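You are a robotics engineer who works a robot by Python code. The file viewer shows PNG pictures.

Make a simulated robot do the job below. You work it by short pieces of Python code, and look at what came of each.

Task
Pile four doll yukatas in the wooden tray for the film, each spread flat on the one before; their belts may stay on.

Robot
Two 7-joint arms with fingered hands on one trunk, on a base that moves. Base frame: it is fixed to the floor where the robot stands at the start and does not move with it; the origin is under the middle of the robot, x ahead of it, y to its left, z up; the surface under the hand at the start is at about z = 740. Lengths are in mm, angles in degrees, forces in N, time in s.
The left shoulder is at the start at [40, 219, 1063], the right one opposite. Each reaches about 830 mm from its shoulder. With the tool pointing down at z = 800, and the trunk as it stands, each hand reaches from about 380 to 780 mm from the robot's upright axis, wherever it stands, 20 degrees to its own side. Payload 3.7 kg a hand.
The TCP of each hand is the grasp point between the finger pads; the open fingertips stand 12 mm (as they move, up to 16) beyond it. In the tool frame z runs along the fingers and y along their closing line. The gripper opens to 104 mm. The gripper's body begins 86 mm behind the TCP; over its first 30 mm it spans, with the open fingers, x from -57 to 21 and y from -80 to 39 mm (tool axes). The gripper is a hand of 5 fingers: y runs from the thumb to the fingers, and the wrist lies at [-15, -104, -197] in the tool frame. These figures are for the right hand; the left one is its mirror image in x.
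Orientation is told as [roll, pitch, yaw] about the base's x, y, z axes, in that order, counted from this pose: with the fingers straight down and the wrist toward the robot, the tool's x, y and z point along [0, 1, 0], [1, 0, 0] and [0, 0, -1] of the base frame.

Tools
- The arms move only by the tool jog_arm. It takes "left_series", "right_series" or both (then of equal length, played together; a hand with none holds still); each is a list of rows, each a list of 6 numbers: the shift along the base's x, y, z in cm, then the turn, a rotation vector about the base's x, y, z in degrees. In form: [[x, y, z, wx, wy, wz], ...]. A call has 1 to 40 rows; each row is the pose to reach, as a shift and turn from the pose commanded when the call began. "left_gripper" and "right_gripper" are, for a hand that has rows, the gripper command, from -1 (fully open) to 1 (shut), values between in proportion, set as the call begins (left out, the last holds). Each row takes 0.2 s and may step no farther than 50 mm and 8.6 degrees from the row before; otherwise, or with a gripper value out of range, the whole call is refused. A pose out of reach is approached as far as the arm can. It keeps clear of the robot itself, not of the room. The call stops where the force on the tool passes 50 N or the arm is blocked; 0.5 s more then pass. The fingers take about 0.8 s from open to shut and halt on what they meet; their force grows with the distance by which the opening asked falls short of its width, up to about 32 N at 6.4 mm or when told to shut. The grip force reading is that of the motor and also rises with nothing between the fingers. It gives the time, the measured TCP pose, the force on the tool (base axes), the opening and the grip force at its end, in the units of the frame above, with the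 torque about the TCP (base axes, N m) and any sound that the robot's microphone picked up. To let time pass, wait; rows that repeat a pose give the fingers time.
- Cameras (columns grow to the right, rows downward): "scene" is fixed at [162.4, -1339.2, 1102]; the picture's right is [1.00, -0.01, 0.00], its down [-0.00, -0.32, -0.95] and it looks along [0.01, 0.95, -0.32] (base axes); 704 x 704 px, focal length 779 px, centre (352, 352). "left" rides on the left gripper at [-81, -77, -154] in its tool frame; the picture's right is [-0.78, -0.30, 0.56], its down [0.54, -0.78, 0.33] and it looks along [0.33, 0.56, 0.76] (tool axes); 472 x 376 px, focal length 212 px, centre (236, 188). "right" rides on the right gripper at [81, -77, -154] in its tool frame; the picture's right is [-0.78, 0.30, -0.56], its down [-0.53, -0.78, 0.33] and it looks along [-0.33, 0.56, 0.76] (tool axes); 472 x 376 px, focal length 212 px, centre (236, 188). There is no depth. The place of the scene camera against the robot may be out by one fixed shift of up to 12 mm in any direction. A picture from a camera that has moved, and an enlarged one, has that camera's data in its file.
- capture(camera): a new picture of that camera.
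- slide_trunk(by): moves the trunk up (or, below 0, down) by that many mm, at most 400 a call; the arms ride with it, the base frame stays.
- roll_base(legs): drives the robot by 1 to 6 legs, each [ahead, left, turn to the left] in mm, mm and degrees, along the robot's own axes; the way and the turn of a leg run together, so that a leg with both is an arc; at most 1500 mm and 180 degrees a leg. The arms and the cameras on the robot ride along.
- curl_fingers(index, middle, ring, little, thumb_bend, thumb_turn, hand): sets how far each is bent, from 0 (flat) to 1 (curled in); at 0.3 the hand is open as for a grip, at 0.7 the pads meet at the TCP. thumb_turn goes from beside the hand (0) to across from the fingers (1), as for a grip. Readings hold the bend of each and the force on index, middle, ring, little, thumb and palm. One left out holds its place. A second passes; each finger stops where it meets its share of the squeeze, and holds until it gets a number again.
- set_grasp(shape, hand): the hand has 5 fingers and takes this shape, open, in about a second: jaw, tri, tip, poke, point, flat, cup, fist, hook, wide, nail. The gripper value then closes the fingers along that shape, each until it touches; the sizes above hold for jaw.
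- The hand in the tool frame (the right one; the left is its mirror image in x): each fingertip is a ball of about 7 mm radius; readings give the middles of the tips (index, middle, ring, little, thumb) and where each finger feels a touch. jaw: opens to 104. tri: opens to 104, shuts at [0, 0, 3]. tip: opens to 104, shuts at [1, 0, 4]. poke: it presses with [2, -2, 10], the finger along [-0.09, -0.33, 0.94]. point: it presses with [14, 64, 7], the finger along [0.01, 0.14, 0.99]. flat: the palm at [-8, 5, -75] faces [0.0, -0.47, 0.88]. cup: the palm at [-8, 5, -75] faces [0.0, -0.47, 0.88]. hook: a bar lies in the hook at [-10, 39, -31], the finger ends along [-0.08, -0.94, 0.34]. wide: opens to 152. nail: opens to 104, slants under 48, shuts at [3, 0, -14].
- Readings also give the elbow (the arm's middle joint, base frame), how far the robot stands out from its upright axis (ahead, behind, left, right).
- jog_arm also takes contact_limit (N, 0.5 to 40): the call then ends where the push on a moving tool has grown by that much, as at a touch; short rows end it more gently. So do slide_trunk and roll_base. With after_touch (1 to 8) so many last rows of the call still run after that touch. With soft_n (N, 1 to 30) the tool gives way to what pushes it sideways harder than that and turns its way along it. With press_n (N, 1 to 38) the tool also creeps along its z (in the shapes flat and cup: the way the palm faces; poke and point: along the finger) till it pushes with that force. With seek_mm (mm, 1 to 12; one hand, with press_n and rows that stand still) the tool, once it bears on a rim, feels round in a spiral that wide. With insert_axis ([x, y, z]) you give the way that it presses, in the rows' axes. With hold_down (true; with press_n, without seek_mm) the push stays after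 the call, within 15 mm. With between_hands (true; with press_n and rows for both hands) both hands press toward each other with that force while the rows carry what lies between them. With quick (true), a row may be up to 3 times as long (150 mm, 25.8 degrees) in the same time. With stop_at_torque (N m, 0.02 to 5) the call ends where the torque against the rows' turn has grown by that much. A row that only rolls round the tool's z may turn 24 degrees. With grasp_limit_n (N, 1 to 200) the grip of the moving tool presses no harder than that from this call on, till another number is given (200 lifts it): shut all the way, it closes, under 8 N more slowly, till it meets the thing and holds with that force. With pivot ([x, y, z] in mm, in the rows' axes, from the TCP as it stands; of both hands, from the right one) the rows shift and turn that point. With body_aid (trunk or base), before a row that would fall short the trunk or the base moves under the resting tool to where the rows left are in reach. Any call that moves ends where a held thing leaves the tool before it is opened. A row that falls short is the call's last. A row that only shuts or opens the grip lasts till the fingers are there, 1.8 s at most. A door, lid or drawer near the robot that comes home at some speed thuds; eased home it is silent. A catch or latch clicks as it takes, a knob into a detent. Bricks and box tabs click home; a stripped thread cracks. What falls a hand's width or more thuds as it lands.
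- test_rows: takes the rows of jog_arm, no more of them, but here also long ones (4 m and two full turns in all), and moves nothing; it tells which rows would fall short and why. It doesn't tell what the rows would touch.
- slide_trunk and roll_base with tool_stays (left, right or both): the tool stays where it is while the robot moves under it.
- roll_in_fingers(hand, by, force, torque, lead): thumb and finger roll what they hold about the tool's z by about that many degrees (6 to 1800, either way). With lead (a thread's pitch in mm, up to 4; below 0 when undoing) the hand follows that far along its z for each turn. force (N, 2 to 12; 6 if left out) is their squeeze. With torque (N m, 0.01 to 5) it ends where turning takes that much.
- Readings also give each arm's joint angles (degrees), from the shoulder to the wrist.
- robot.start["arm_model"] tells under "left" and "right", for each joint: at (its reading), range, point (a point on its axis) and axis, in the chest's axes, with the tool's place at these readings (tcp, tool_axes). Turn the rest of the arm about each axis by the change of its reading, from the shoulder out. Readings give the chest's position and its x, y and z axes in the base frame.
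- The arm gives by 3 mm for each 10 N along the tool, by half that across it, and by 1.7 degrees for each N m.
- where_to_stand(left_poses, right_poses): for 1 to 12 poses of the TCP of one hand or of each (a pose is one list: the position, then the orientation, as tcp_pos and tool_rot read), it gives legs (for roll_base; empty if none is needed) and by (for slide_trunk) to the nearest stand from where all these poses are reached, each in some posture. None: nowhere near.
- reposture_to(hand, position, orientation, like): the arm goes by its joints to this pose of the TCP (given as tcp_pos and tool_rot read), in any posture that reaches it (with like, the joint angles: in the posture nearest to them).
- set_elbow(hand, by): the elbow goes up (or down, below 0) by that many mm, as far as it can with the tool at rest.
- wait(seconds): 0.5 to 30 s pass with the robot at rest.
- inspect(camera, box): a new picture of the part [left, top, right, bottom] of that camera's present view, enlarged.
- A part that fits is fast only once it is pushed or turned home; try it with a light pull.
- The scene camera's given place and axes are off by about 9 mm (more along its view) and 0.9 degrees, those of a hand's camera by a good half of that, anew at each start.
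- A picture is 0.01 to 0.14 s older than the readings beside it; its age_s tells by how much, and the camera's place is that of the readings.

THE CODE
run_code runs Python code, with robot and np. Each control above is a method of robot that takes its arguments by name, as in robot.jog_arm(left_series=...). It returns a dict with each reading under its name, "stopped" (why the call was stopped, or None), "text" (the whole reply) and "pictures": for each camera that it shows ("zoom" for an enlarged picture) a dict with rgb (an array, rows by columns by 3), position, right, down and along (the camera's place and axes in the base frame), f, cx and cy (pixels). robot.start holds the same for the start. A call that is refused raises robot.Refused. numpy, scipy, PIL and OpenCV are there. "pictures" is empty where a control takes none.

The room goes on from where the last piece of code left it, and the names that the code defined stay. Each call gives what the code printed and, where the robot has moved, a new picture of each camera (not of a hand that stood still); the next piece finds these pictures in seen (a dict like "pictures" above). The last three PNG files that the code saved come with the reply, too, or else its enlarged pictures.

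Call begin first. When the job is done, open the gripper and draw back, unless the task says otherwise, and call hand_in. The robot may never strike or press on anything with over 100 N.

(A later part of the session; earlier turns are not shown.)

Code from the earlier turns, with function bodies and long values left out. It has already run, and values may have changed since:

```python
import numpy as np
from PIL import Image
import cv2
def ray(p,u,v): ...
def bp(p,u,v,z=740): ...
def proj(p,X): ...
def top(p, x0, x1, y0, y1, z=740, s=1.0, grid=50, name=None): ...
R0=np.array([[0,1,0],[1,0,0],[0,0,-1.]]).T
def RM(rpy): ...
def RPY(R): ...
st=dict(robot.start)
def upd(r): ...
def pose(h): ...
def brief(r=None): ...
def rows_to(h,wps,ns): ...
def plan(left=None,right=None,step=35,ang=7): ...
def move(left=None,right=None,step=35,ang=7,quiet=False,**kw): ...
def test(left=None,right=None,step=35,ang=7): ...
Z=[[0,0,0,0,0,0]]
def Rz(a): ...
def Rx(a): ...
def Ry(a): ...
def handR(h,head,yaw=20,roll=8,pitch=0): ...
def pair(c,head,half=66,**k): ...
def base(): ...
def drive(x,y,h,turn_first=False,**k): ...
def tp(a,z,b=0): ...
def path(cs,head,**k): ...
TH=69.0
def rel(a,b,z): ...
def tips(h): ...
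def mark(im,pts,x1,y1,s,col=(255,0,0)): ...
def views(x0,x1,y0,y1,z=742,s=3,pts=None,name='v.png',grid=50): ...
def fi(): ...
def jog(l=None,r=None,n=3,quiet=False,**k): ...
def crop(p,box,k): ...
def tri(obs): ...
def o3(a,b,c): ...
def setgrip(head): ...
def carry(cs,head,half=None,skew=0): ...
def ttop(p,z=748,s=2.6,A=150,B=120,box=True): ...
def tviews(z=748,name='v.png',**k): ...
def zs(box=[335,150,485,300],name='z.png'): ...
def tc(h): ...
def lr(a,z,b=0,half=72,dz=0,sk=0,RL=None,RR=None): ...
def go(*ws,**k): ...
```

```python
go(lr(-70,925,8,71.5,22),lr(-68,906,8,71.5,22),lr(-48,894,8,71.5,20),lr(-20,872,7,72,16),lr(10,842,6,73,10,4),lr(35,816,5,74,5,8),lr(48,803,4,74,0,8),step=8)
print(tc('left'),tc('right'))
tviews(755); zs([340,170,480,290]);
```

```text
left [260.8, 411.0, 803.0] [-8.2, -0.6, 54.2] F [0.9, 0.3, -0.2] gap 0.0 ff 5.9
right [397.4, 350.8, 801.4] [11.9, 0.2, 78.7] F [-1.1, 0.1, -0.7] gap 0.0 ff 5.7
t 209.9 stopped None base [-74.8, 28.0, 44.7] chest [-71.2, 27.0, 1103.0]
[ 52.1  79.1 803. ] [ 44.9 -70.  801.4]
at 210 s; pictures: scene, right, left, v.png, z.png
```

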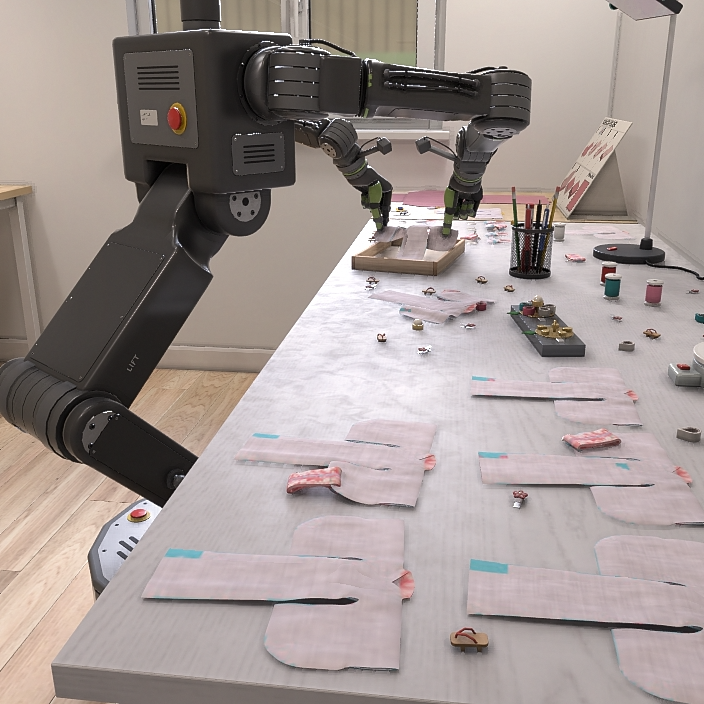

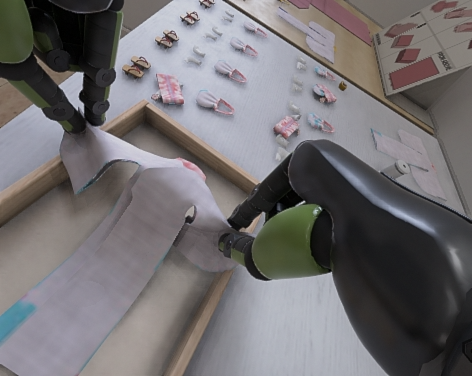

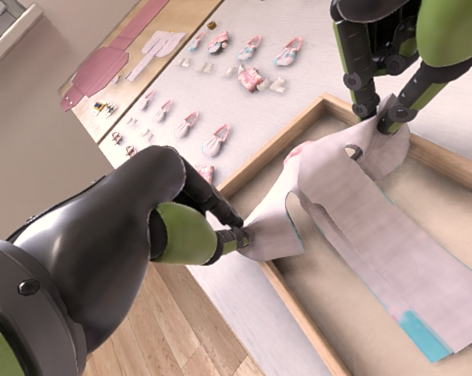

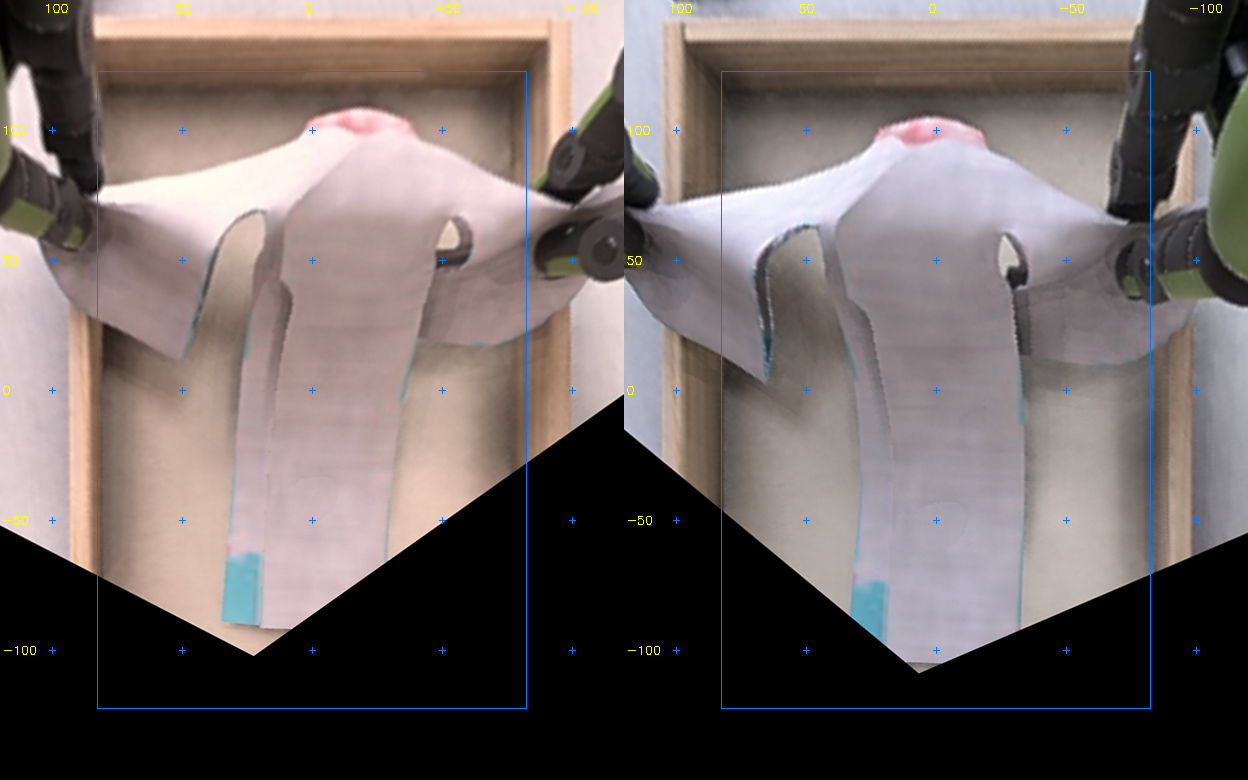

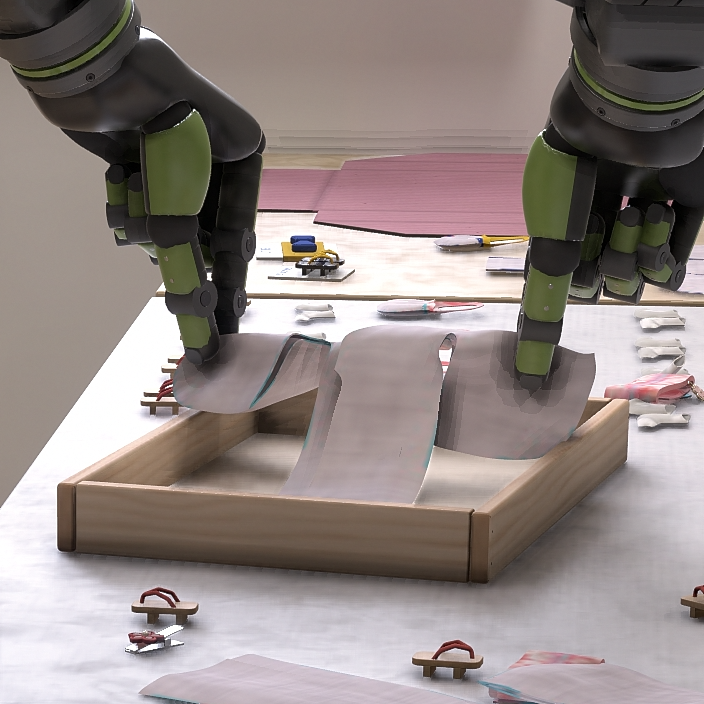

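```python
go(lr(54,789,3,75,0,6),step=4,contact_limit=3)
r=upd(robot.jog_arm(left_series=Z*6,right_series=Z*6,left_gripper=0.2,right_gripper=0.2)); brief()
zs([340,170,480,290],name='z0.png');
jog([0,0,25],[0,0,25],n=5,quiet=True)
go(lr(45,865,0,88),step=15)
tviews(755); zs([340,190,480,290]);
```

```text
left [264.6, 415.5, 789.8] [-8.2, -0.6, 54.2] F [0.2, -0.9, 0.7] gap 0.0 ff 5.8
right [402.2, 354.1, 790.1] [11.9, 0.2, 78.7] F [-1.1, 0.4, 0.0] gap 0.0 ff 6.0
t 211.7 stopped None base [-74.8, 28.0, 44.7] chest [-71.2, 27.1, 1103.0]
left [264.4, 415.8, 789.7] [-8.2, -0.6, 54.2] F [-0.4, -0.4, 0.2] gap 43.9 ff 0.1
right [402.2, 354.0, 790.1] [11.9, 0.2, 78.7] F [-0.8, 0.4, 0.1] gap 42.3 ff 0.1
t 213.9 stopped None base [-74.8, 28.0, 44.7] chest [-71.2, 27.1, 1103.0]
left [249.3, 408.2, 865.2] [-8.2, -0.7, 54.2] F [0.7, -1.0, 0.2] gap 44.0 ff 0.0
right [412.8, 344.6, 864.1] [11.9, 0.2, 78.7] F [-0.7, 0.5, 0.3] gap 42.3 ff 0.1
t 216.7 stopped None base [-74.8, 28.0, 44.7] chest [-71.4, 26.8, 1103.6]
at 217 s; pictures: scene, right, left, z0.png, v.png, z.png
```

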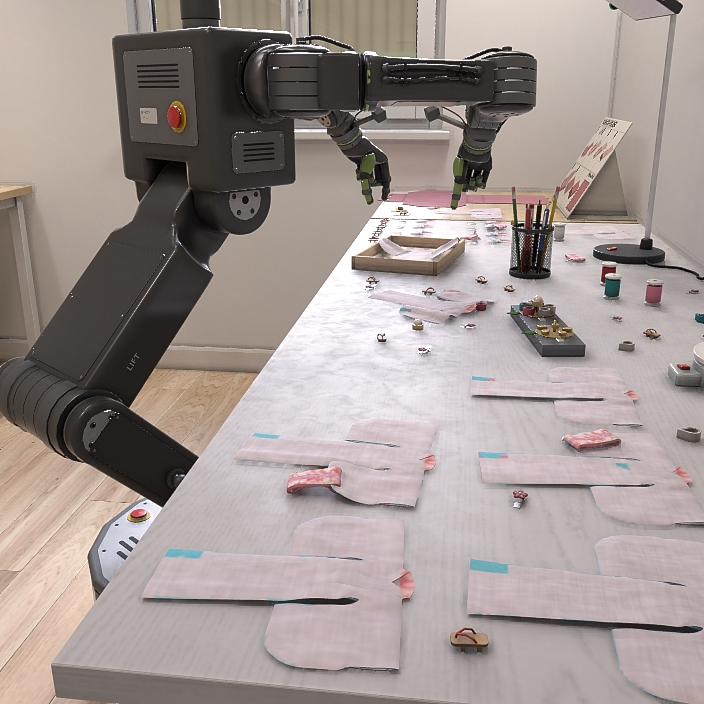

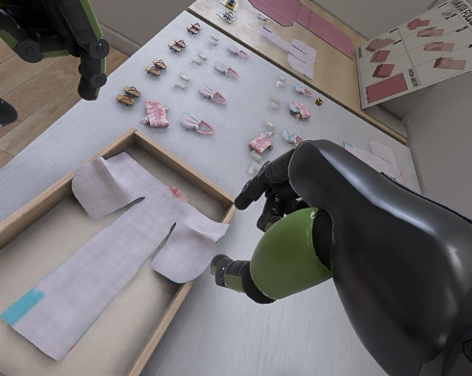

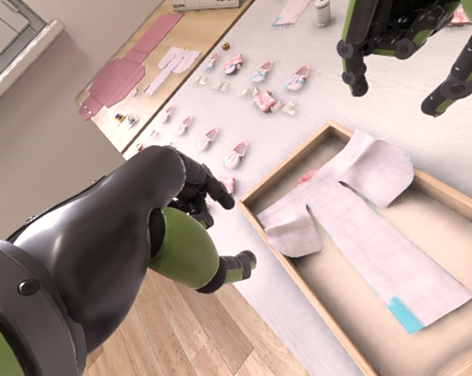

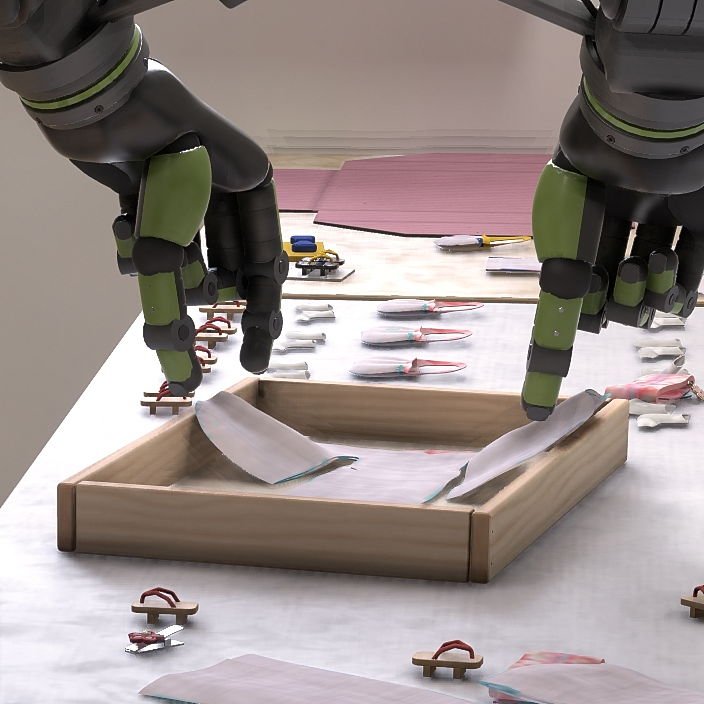

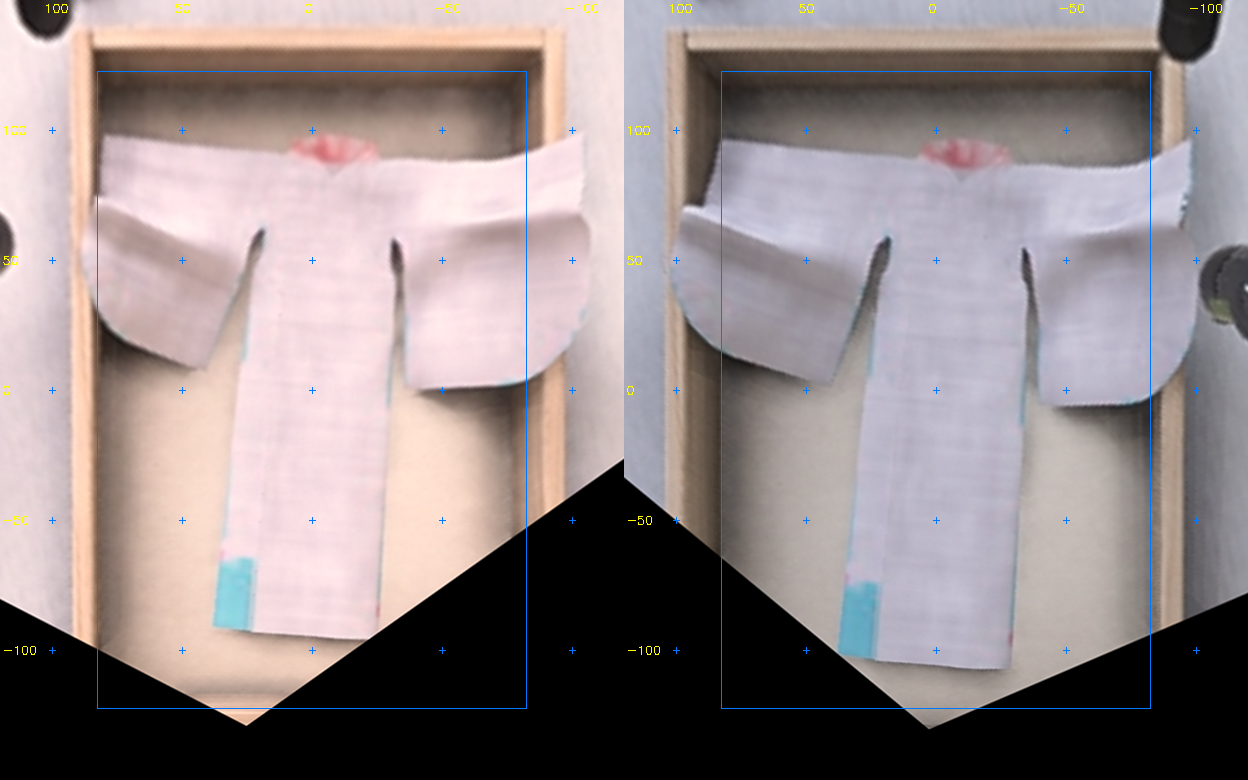

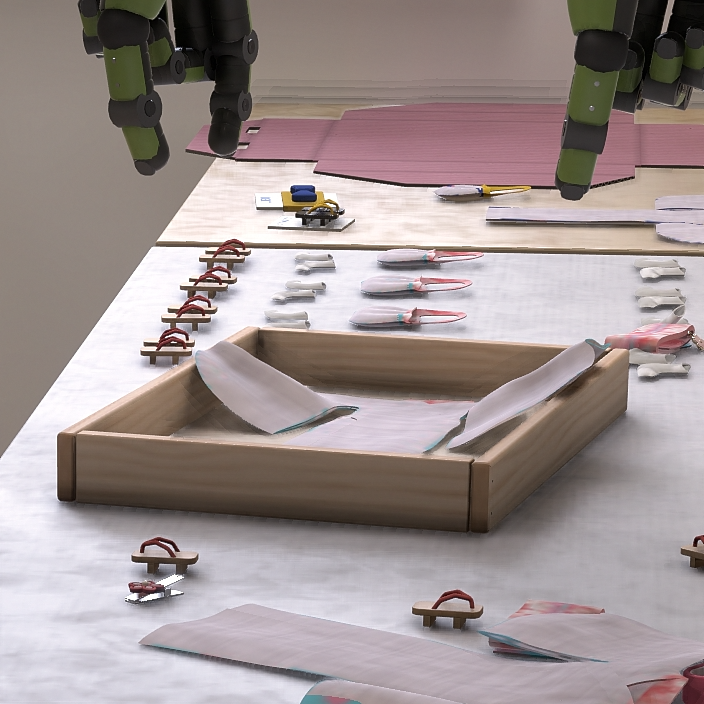

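```python
RL=handR('left',TH,yaw=10,roll=6)
r=move(left=(tp(60,805,60),RL),right=(tp(40,880,-105),None),step=12,ang=3,left_gripper=0.97)
r=move(left=(tp(60,763,60),RL),step=3,contact_limit=2)
tviews(750,name='v0.png'); zs([340,190,480,290],name='z0.png');
r=upd(robot.jog_arm(left_series=Z*8,press_n=2)); brief(); print(tc('left'))
tviews(750); 
```

```text
left [281.4, 410.5, 805.2] [-6.0, 0.3, 58.9] F [-0.3, 0.3, 0.1] gap 2.7 ff 0.0
right [427.4, 334.0, 879.6] [11.9, 0.2, 78.7] F [0.1, 0.1, -0.4] gap 42.3 ff 0.1
t 219.0 stopped None base [-74.8, 28.0, 44.7] chest [-72.4, 27.5, 1104.9]
left [280.7, 411.4, 761.9] [-5.9, 0.2, 58.9] F [-0.4, 0.7, -1.5] gap 0.0 ff 5.9
right [427.4, 334.0, 879.6] [11.9, 0.2, 78.7] F [-0.2, 0.7, 0.3] gap 42.3 ff 0.1
t 223.1 stopped None base [-74.8, 28.0, 44.7] chest [-72.3, 27.5, 1104.9]
left [281.8, 411.7, 756.4] [-5.8, -0.2, 58.8] F [0.4, -0.9, 2.4] gap 0.0 ff 6.1
right [427.4, 333.8, 879.7] [11.9, 0.2, 78.7] F [-0.1, 0.1, 0.0] gap 42.3 ff 0.1
t 225.1 stopped None base [-74.8, 28.0, 44.7] chest [-72.4, 27.3, 1104.9]
[ 60.3  59.8 756.4]
at 225 s; pictures: scene, right, left, v0.png, z0.png, v.png
```

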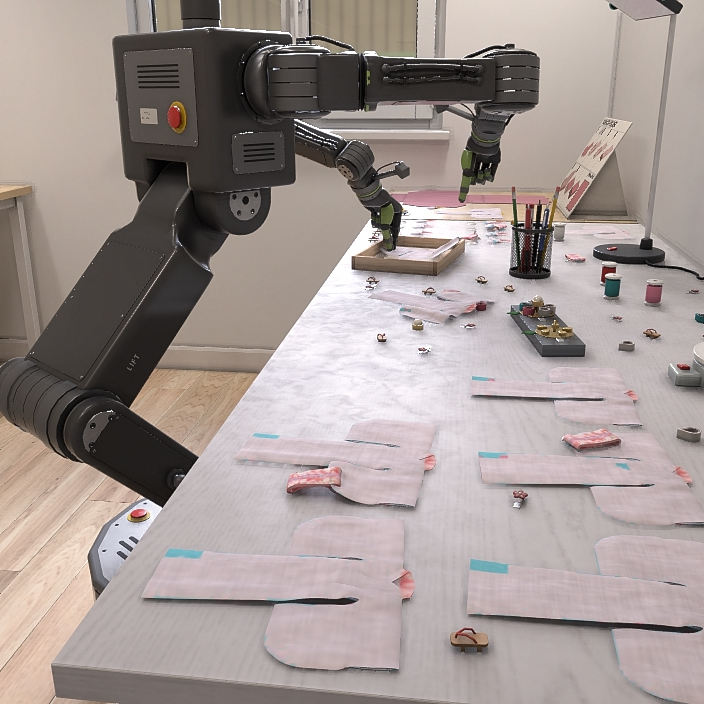

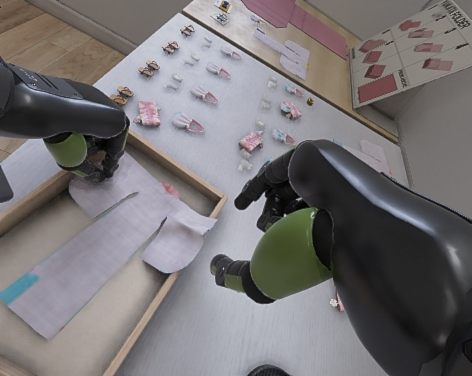

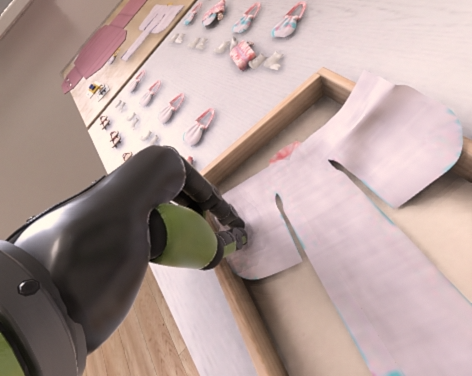

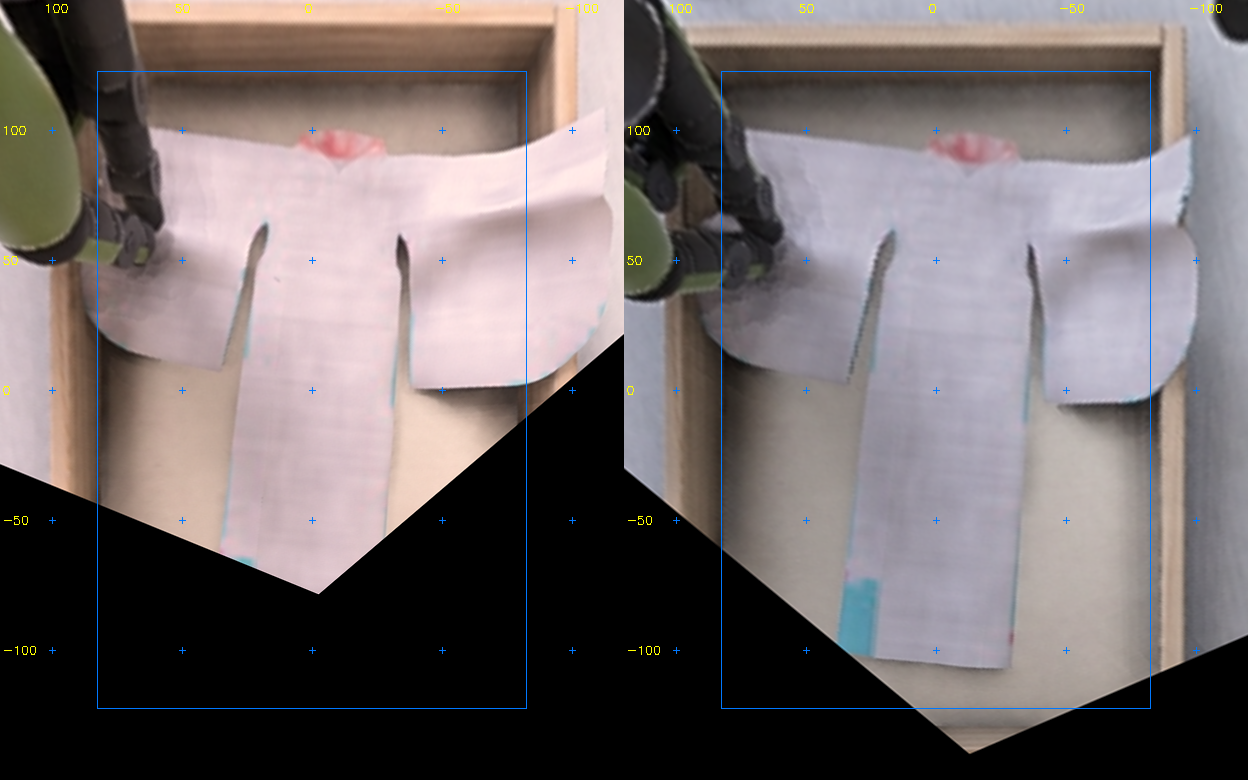

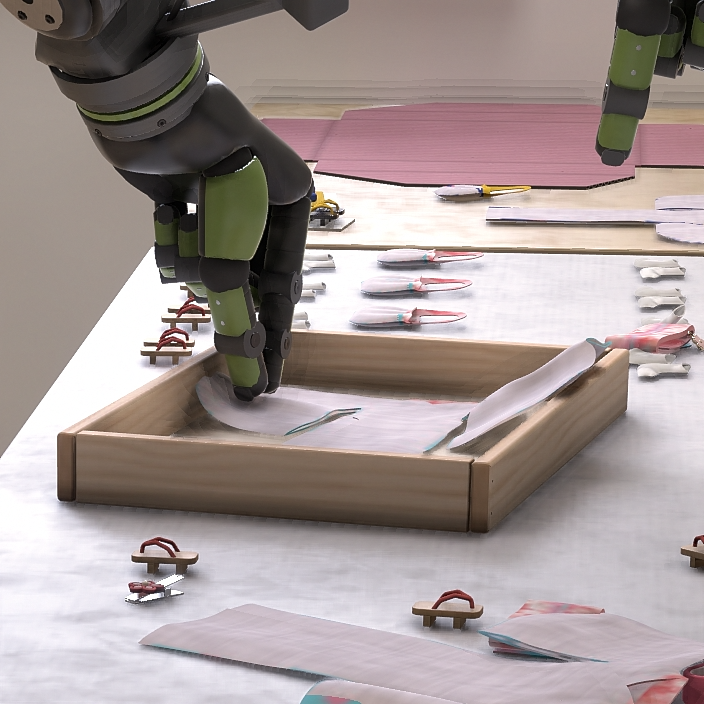

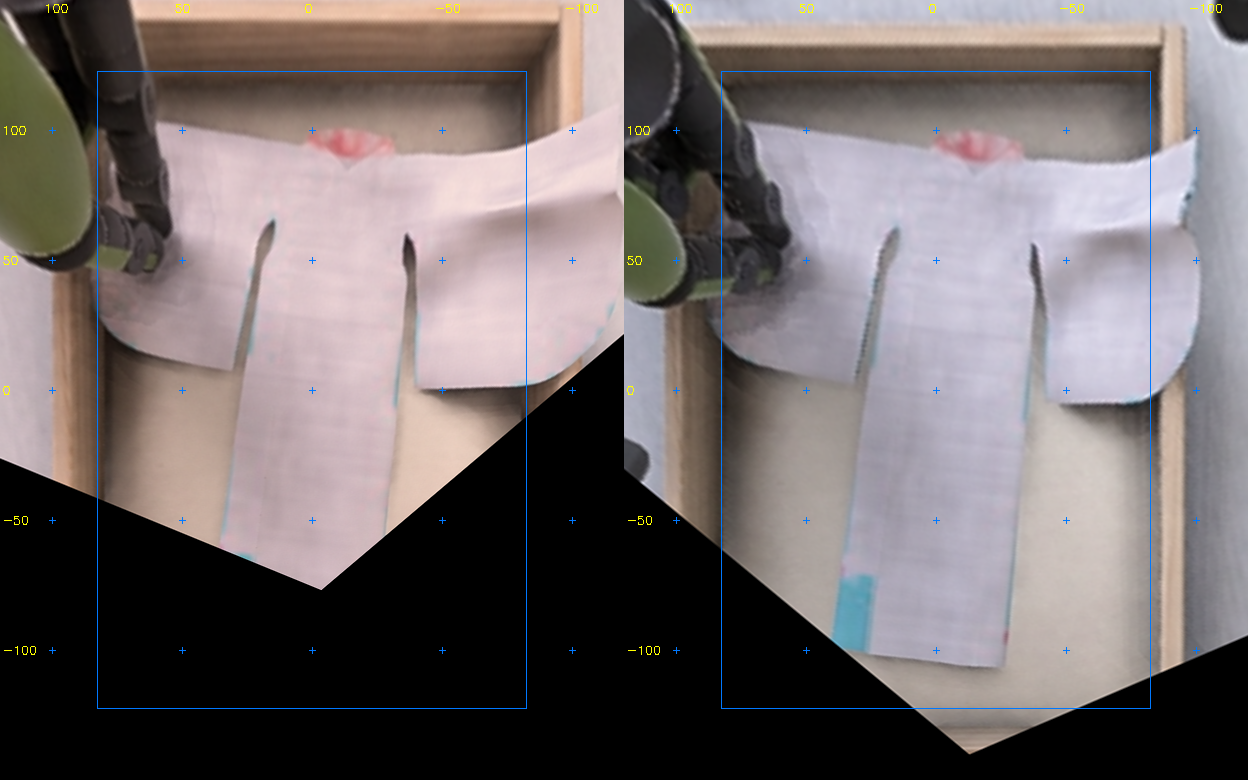

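```python
jog([0,0,30],None,n=6,quiet=True)
go(lr(35,870,0,90,RL=handR('left',TH),RR=handR('right',TH)),step=15,ang=4,left_gripper=0.2)
tviews(750); zs([340,190,480,290]);
```

```text
left [248.6, 396.4, 871.7] [-8.0, 0.0, 49.4] F [0.0, 0.0, -0.3] gap 42.9 ff 0.0
right [411.8, 334.3, 870.1] [8.1, -0.2, 89.2] F [-0.1, -0.4, 0.2] gap 42.3 ff 0.1
t 229.1 stopped None base [-74.8, 28.0, 44.7] chest [-71.7, 27.6, 1104.6]
at 229 s; pictures: scene, right, left, v.png, z.png
```

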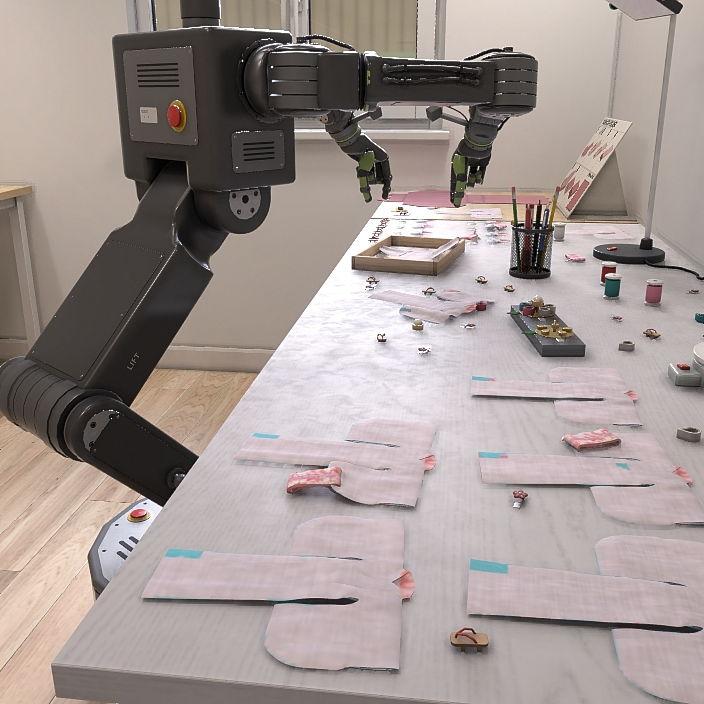

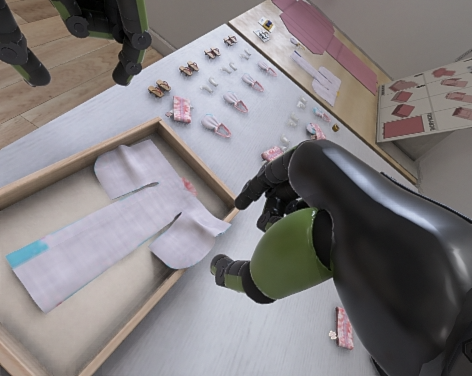

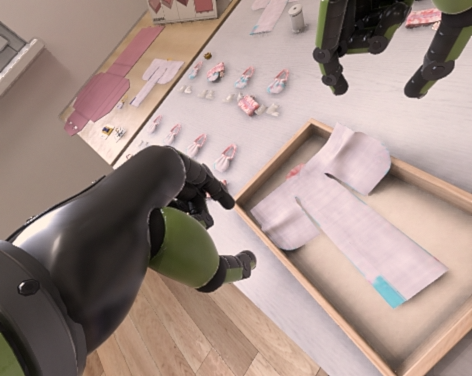

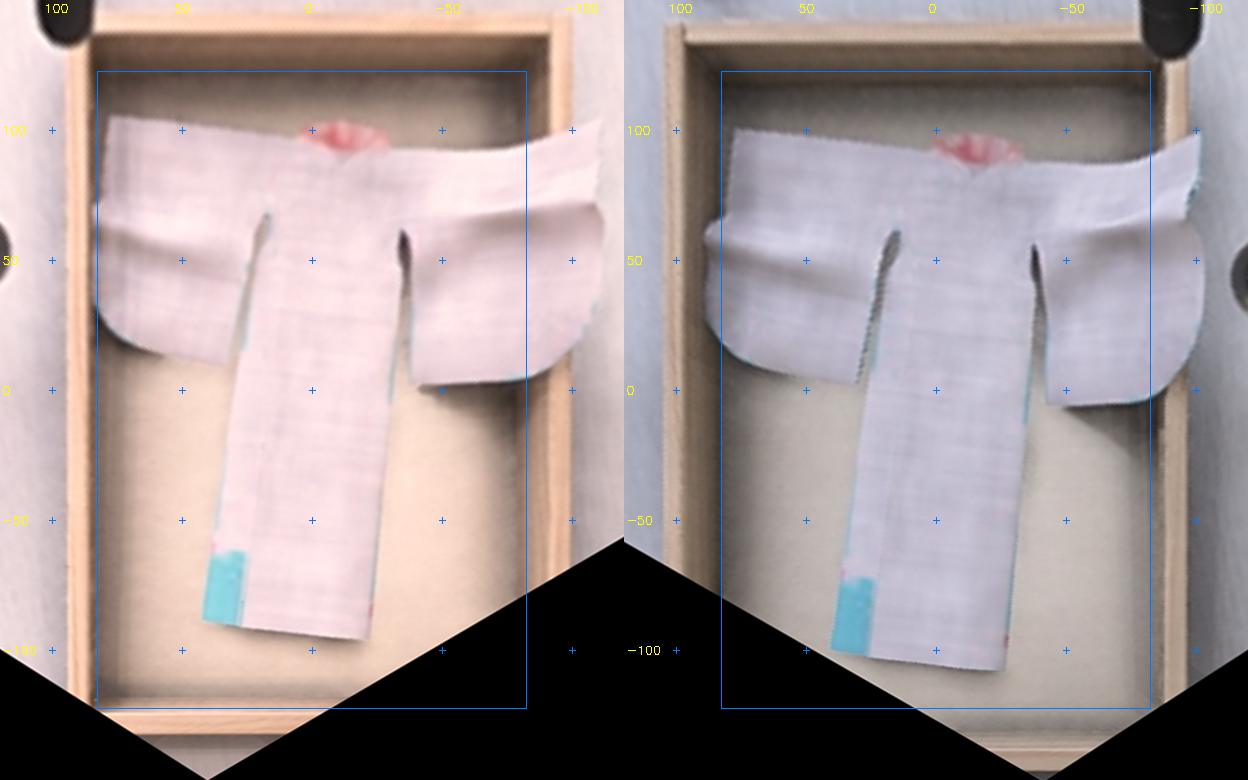

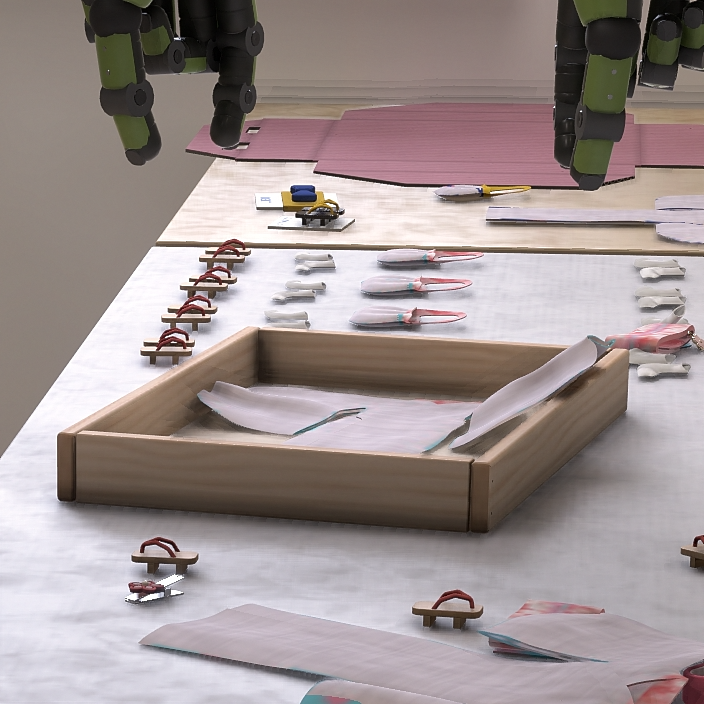

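```python
def home(z=1000,half=90,fwd=450):
    hd=base()[2]
    return move(left=(rel(fwd,half,z),handR('left',hd)),right=(rel(fwd,-half,z),handR('right',hd)),step=30,ang=5)
go(lr(0,990,0,90),step=30)
home()
drive(-300,0,-6)
drive(-440,-480,-6)
for h in('left','right'): print(st[h+'_joint angles'],st[h+'_elbow'])
```

```text
left [230.2, 366.3, 989.3] [-8.0, -0.1, 49.4] F [0.7, 0.9, -0.1] gap 42.9 ff 0.0
right [401.6, 299.6, 988.3] [8.1, -0.2, 89.2] F [0.5, -0.5, -0.5] gap 42.3 ff 0.2
t 230.6 stopped None base [-74.9, 28.0, 44.7] chest [-71.6, 26.7, 1107.5]
left [181.0, 410.4, 999.6] [-8.1, 0.0, 24.7] F [0.2, 0.1, 1.1] gap 42.9 ff 0.0
right [308.2, 280.9, 1002.3] [8.1, 0.0, 64.6] F [0.2, 0.5, 0.5] gap 42.3 ff 0.0
t 232.7 stopped None base [-74.8, 28.0, 44.7] chest [-71.9, 27.6, 1106.1]
left [159.8, 44.3, 998.9] [-8.1, 0.0, -26.0] F [-0.1, -0.2, 0.7] gap 42.9 ff 0.0
right [142.0, -134.9, 1000.4] [8.0, 0.1, 14.1] F [0.5, 0.6, 0.2] gap 42.3 ff 0.0
t 236.8 stopped None base [-295.6, -5.4, -5.7] chest [-295.1, -3.1, 1106.7]
left [16.5, -436.6, 997.8] [-7.9, 0.0, -25.7] F [0.5, 0.3, 1.0] gap 42.9 ff 0.1
right [-2.3, -616.6, 1001.0] [8.1, 0.0, 14.2] F [-0.4, -0.2, -1.1] gap 42.3 ff 0.0
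t 239.7 stopped None base [-440.7, -483.7, -5.5] chest [-441.5, -487.1, 1107.0]
[98.4, 47.8, -82.7, 119.7, 75.8, -71.0, 58.0] [-135.2, -67.6, 1141.5]
[113.0, 46.2, -99.2, 119.7, 79.7, -61.9, 62.3] [-225.8, -940.6, 1199.2]
at 240 s; pictures: scene, right, left
```

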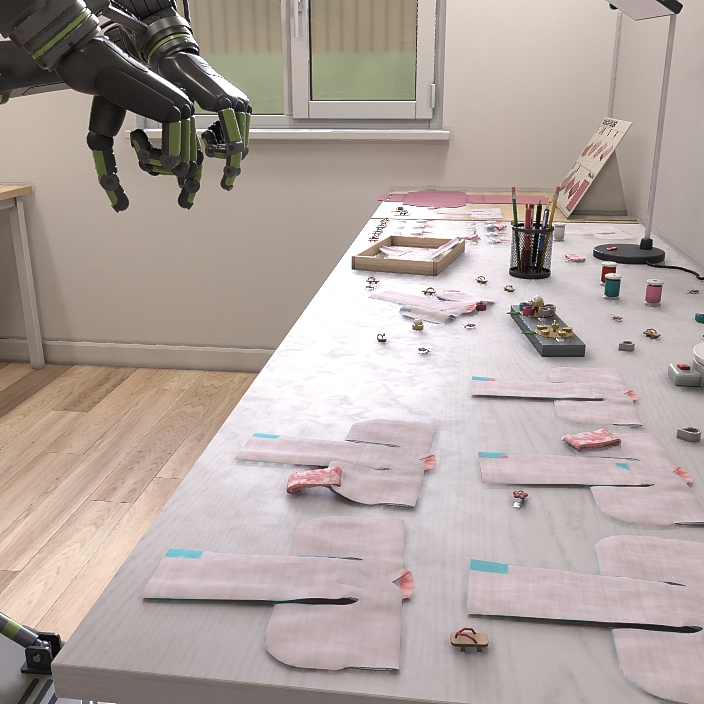

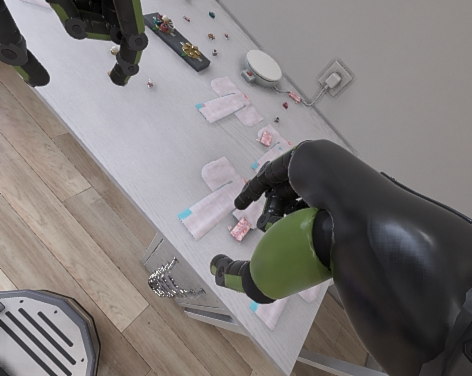

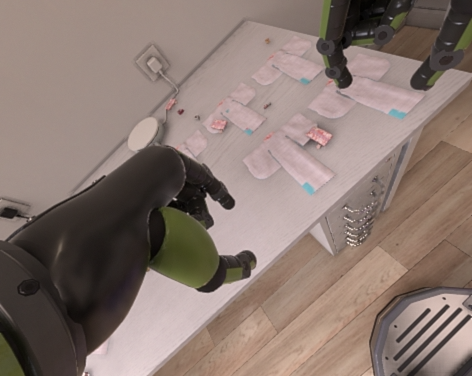

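```python
PL3=seen['left'];PR3=seen['right']
zl=robot.inspect(camera='left',box=[280,120,472,300])['pictures']['zoom']
zr=robot.inspect(camera='right',box=[120,210,380,376])['pictures']['zoom']
Image.fromarray(np.hstack([cv2.resize(zl['rgb'],None,fx=2,fy=2,interpolation=cv2.INTER_CUBIC),cv2.resize(zr['rgb'],None,fx=2,fy=2,interpolation=cv2.INTER_CUBIC)])).save('z.png')
Image.fromarray(np.hstack([top(PL3,-500,500,-1300,0,z=0,s=.7,grid=100),top(PR3,-500,500,-1300,0,z=0,s=.7,grid=100)])).save('v.png')
```

```text
at 240 s; pictures: z.png, v.png
```

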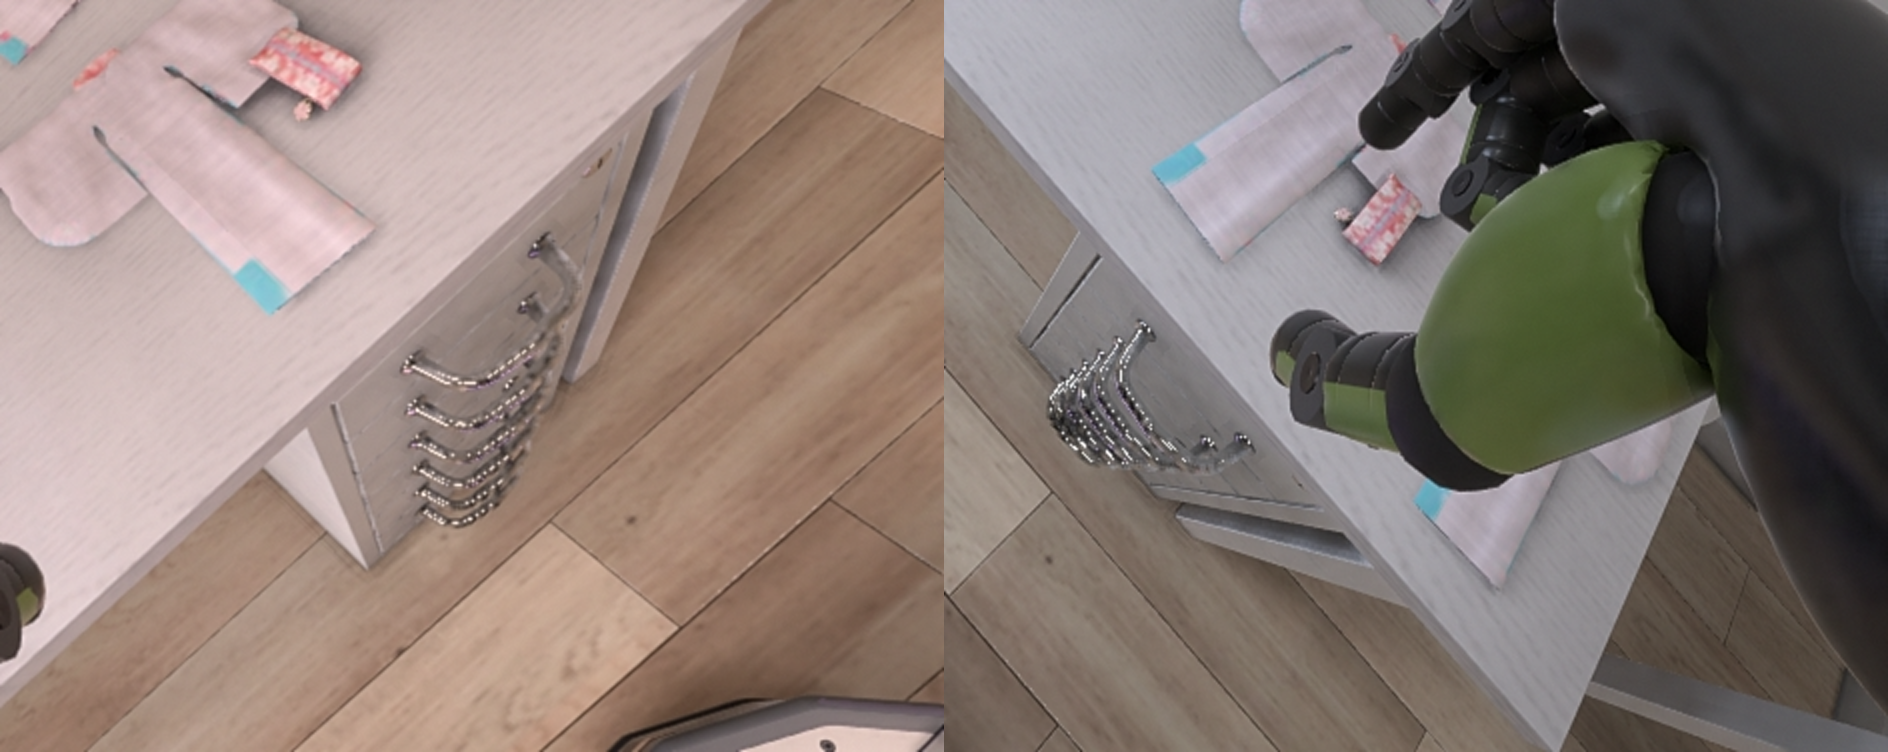

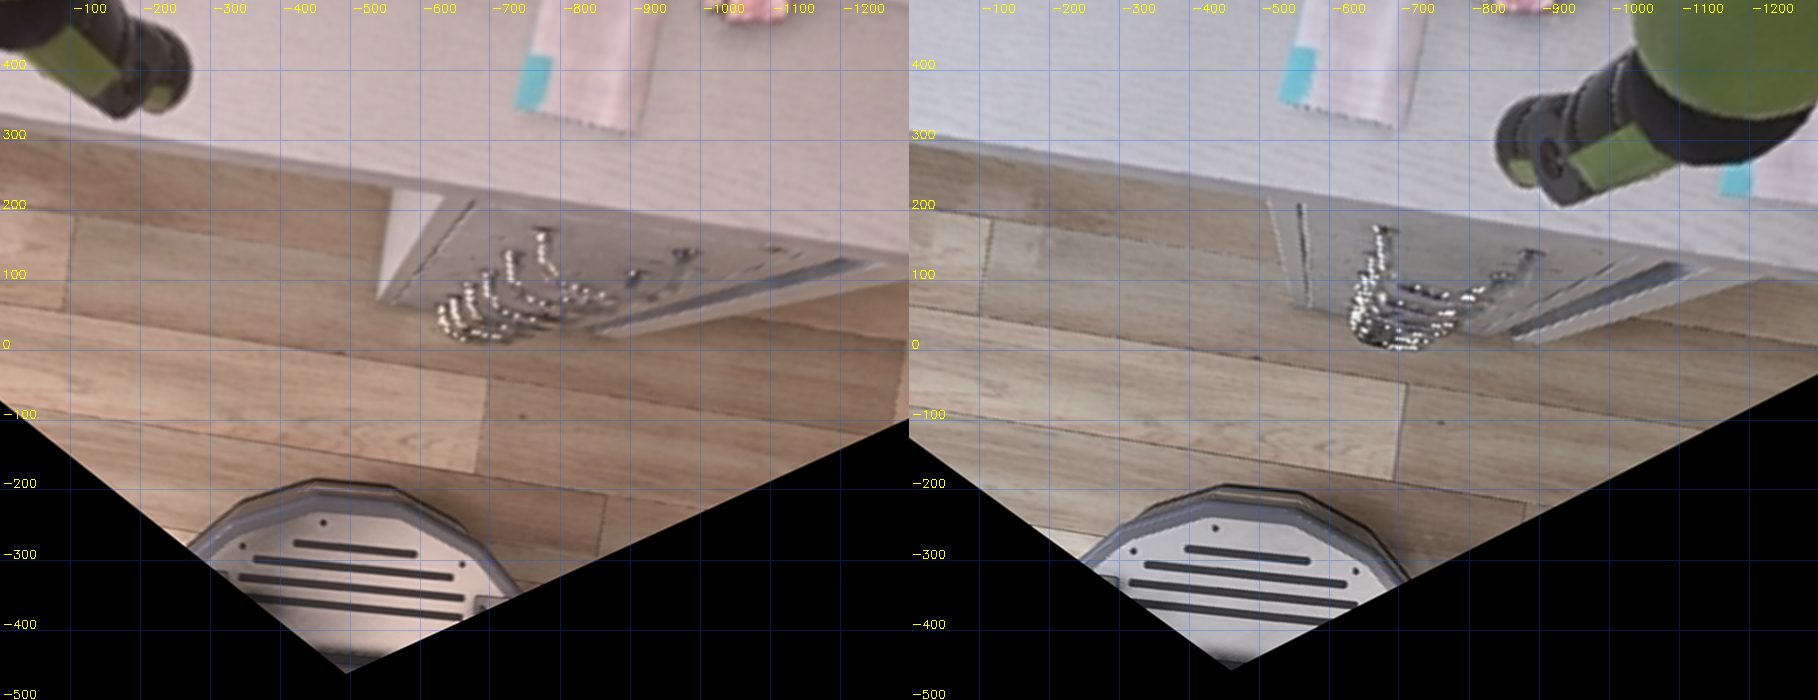

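```python
Rv=Rz(-45)@Ry(-45)@R0
test(right=([20,-850,1100],Rv))
r=move(right=([20,-850,1100],Rv),step=30,ang=6)
p=robot.capture(camera='right')['pictures']['right']; PR4=p
print(proj(p,[162,-1339,1102]),proj(p,[162,-1339,0]))
```

```text
every row is in reach
right fingertips at the last pose, as now bent (base frame): [[37.0, -864.0, 1118.0], [-12.0, -829.0, 1131.0], [-28.0, -835.0, 1135.0], [-40.0, -839.0, 1139.0], [7.0, -835.0, 1078.0]]
left [16.8, -434.2, 998.0] [-8.2, -0.1, -25.8] F [0.5, -0.5, 0.1] gap 42.9 ff 0.1
right [19.2, -849.0, 1098.6] [-0.2, -45.0, -44.8] F [0.2, 0.0, 0.3] gap 42.3 ff 0.0
t 242.6 stopped None base [-440.7, -483.6, -5.5] chest [-441.4, -484.3, 1108.9]
[269.2352891  194.55734191] [ 95.76659913 409.05431958]
at 243 s; pictures: scene, right
```

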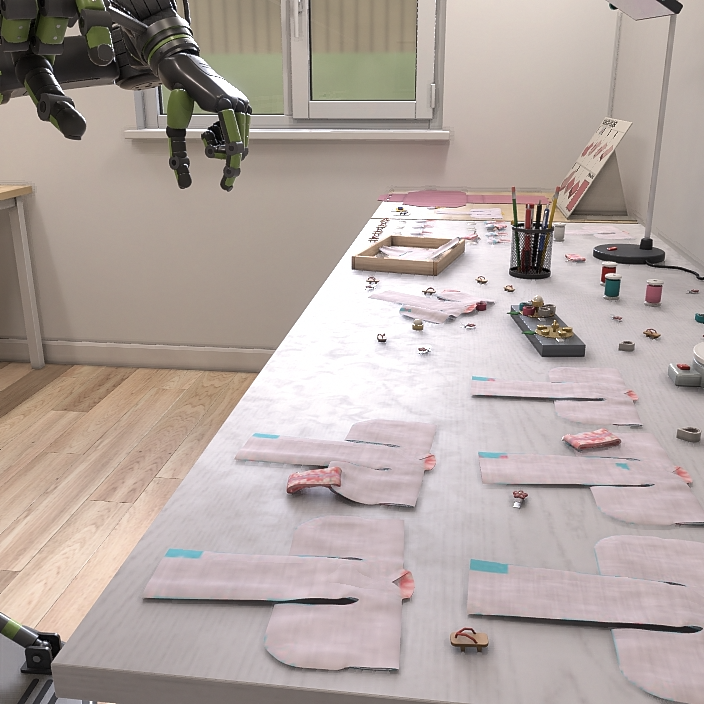

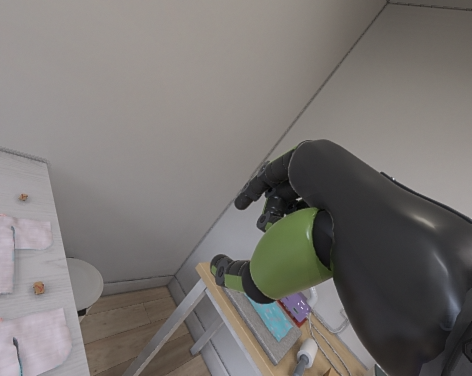

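```python
Rv=Rz(-110)@Ry(-25)@R0
test(right=([-80,-950,1100],Rv))
r=move(right=([-80,-950,1100],Rv),step=30,ang=6)
PR5=robot.capture(camera='right')['pictures']['right']
Image.fromarray(np.hstack([top(PR4,-900,800,-2000,-700,z=740,s=.55,grid=100),top(PR5,-900,800,-2000,-700,z=740,s=.55,grid=100)])).save('v.png')
```

```text
right hand would fall short: row 9, 10 (row 9: joint 3, 6 at its end (1 is at the shoulder); short by 9.0 mm and 4.0 degrees; another posture of the arm reaches the last pose; with body_aid the robot looks for a place from which the rows are in reach)
right fingertips at the last pose, as now bent (base frame): [[-87.0, -975.0, 1110.0], [-79.0, -924.0, 1143.0], [-92.0, -913.0, 1149.0], [-101.0, -905.0, 1155.0], [-70.0, -926.0, 1087.0]]
left [16.8, -433.9, 998.3] [-8.2, -0.1, -25.8] F [0.2, -0.3, -1.0] gap 42.9 ff 0.1
right [-63.6, -933.2, 1101.2] [1.7, -27.8, -100.9] F [0.7, -0.2, -0.2] gap 42.3 ff 0.1
t 245.4 stopped None base [-440.7, -483.6, -5.5] chest [-441.6, -484.2, 1106.0]
at 245 s; pictures: scene, right, v.png
```

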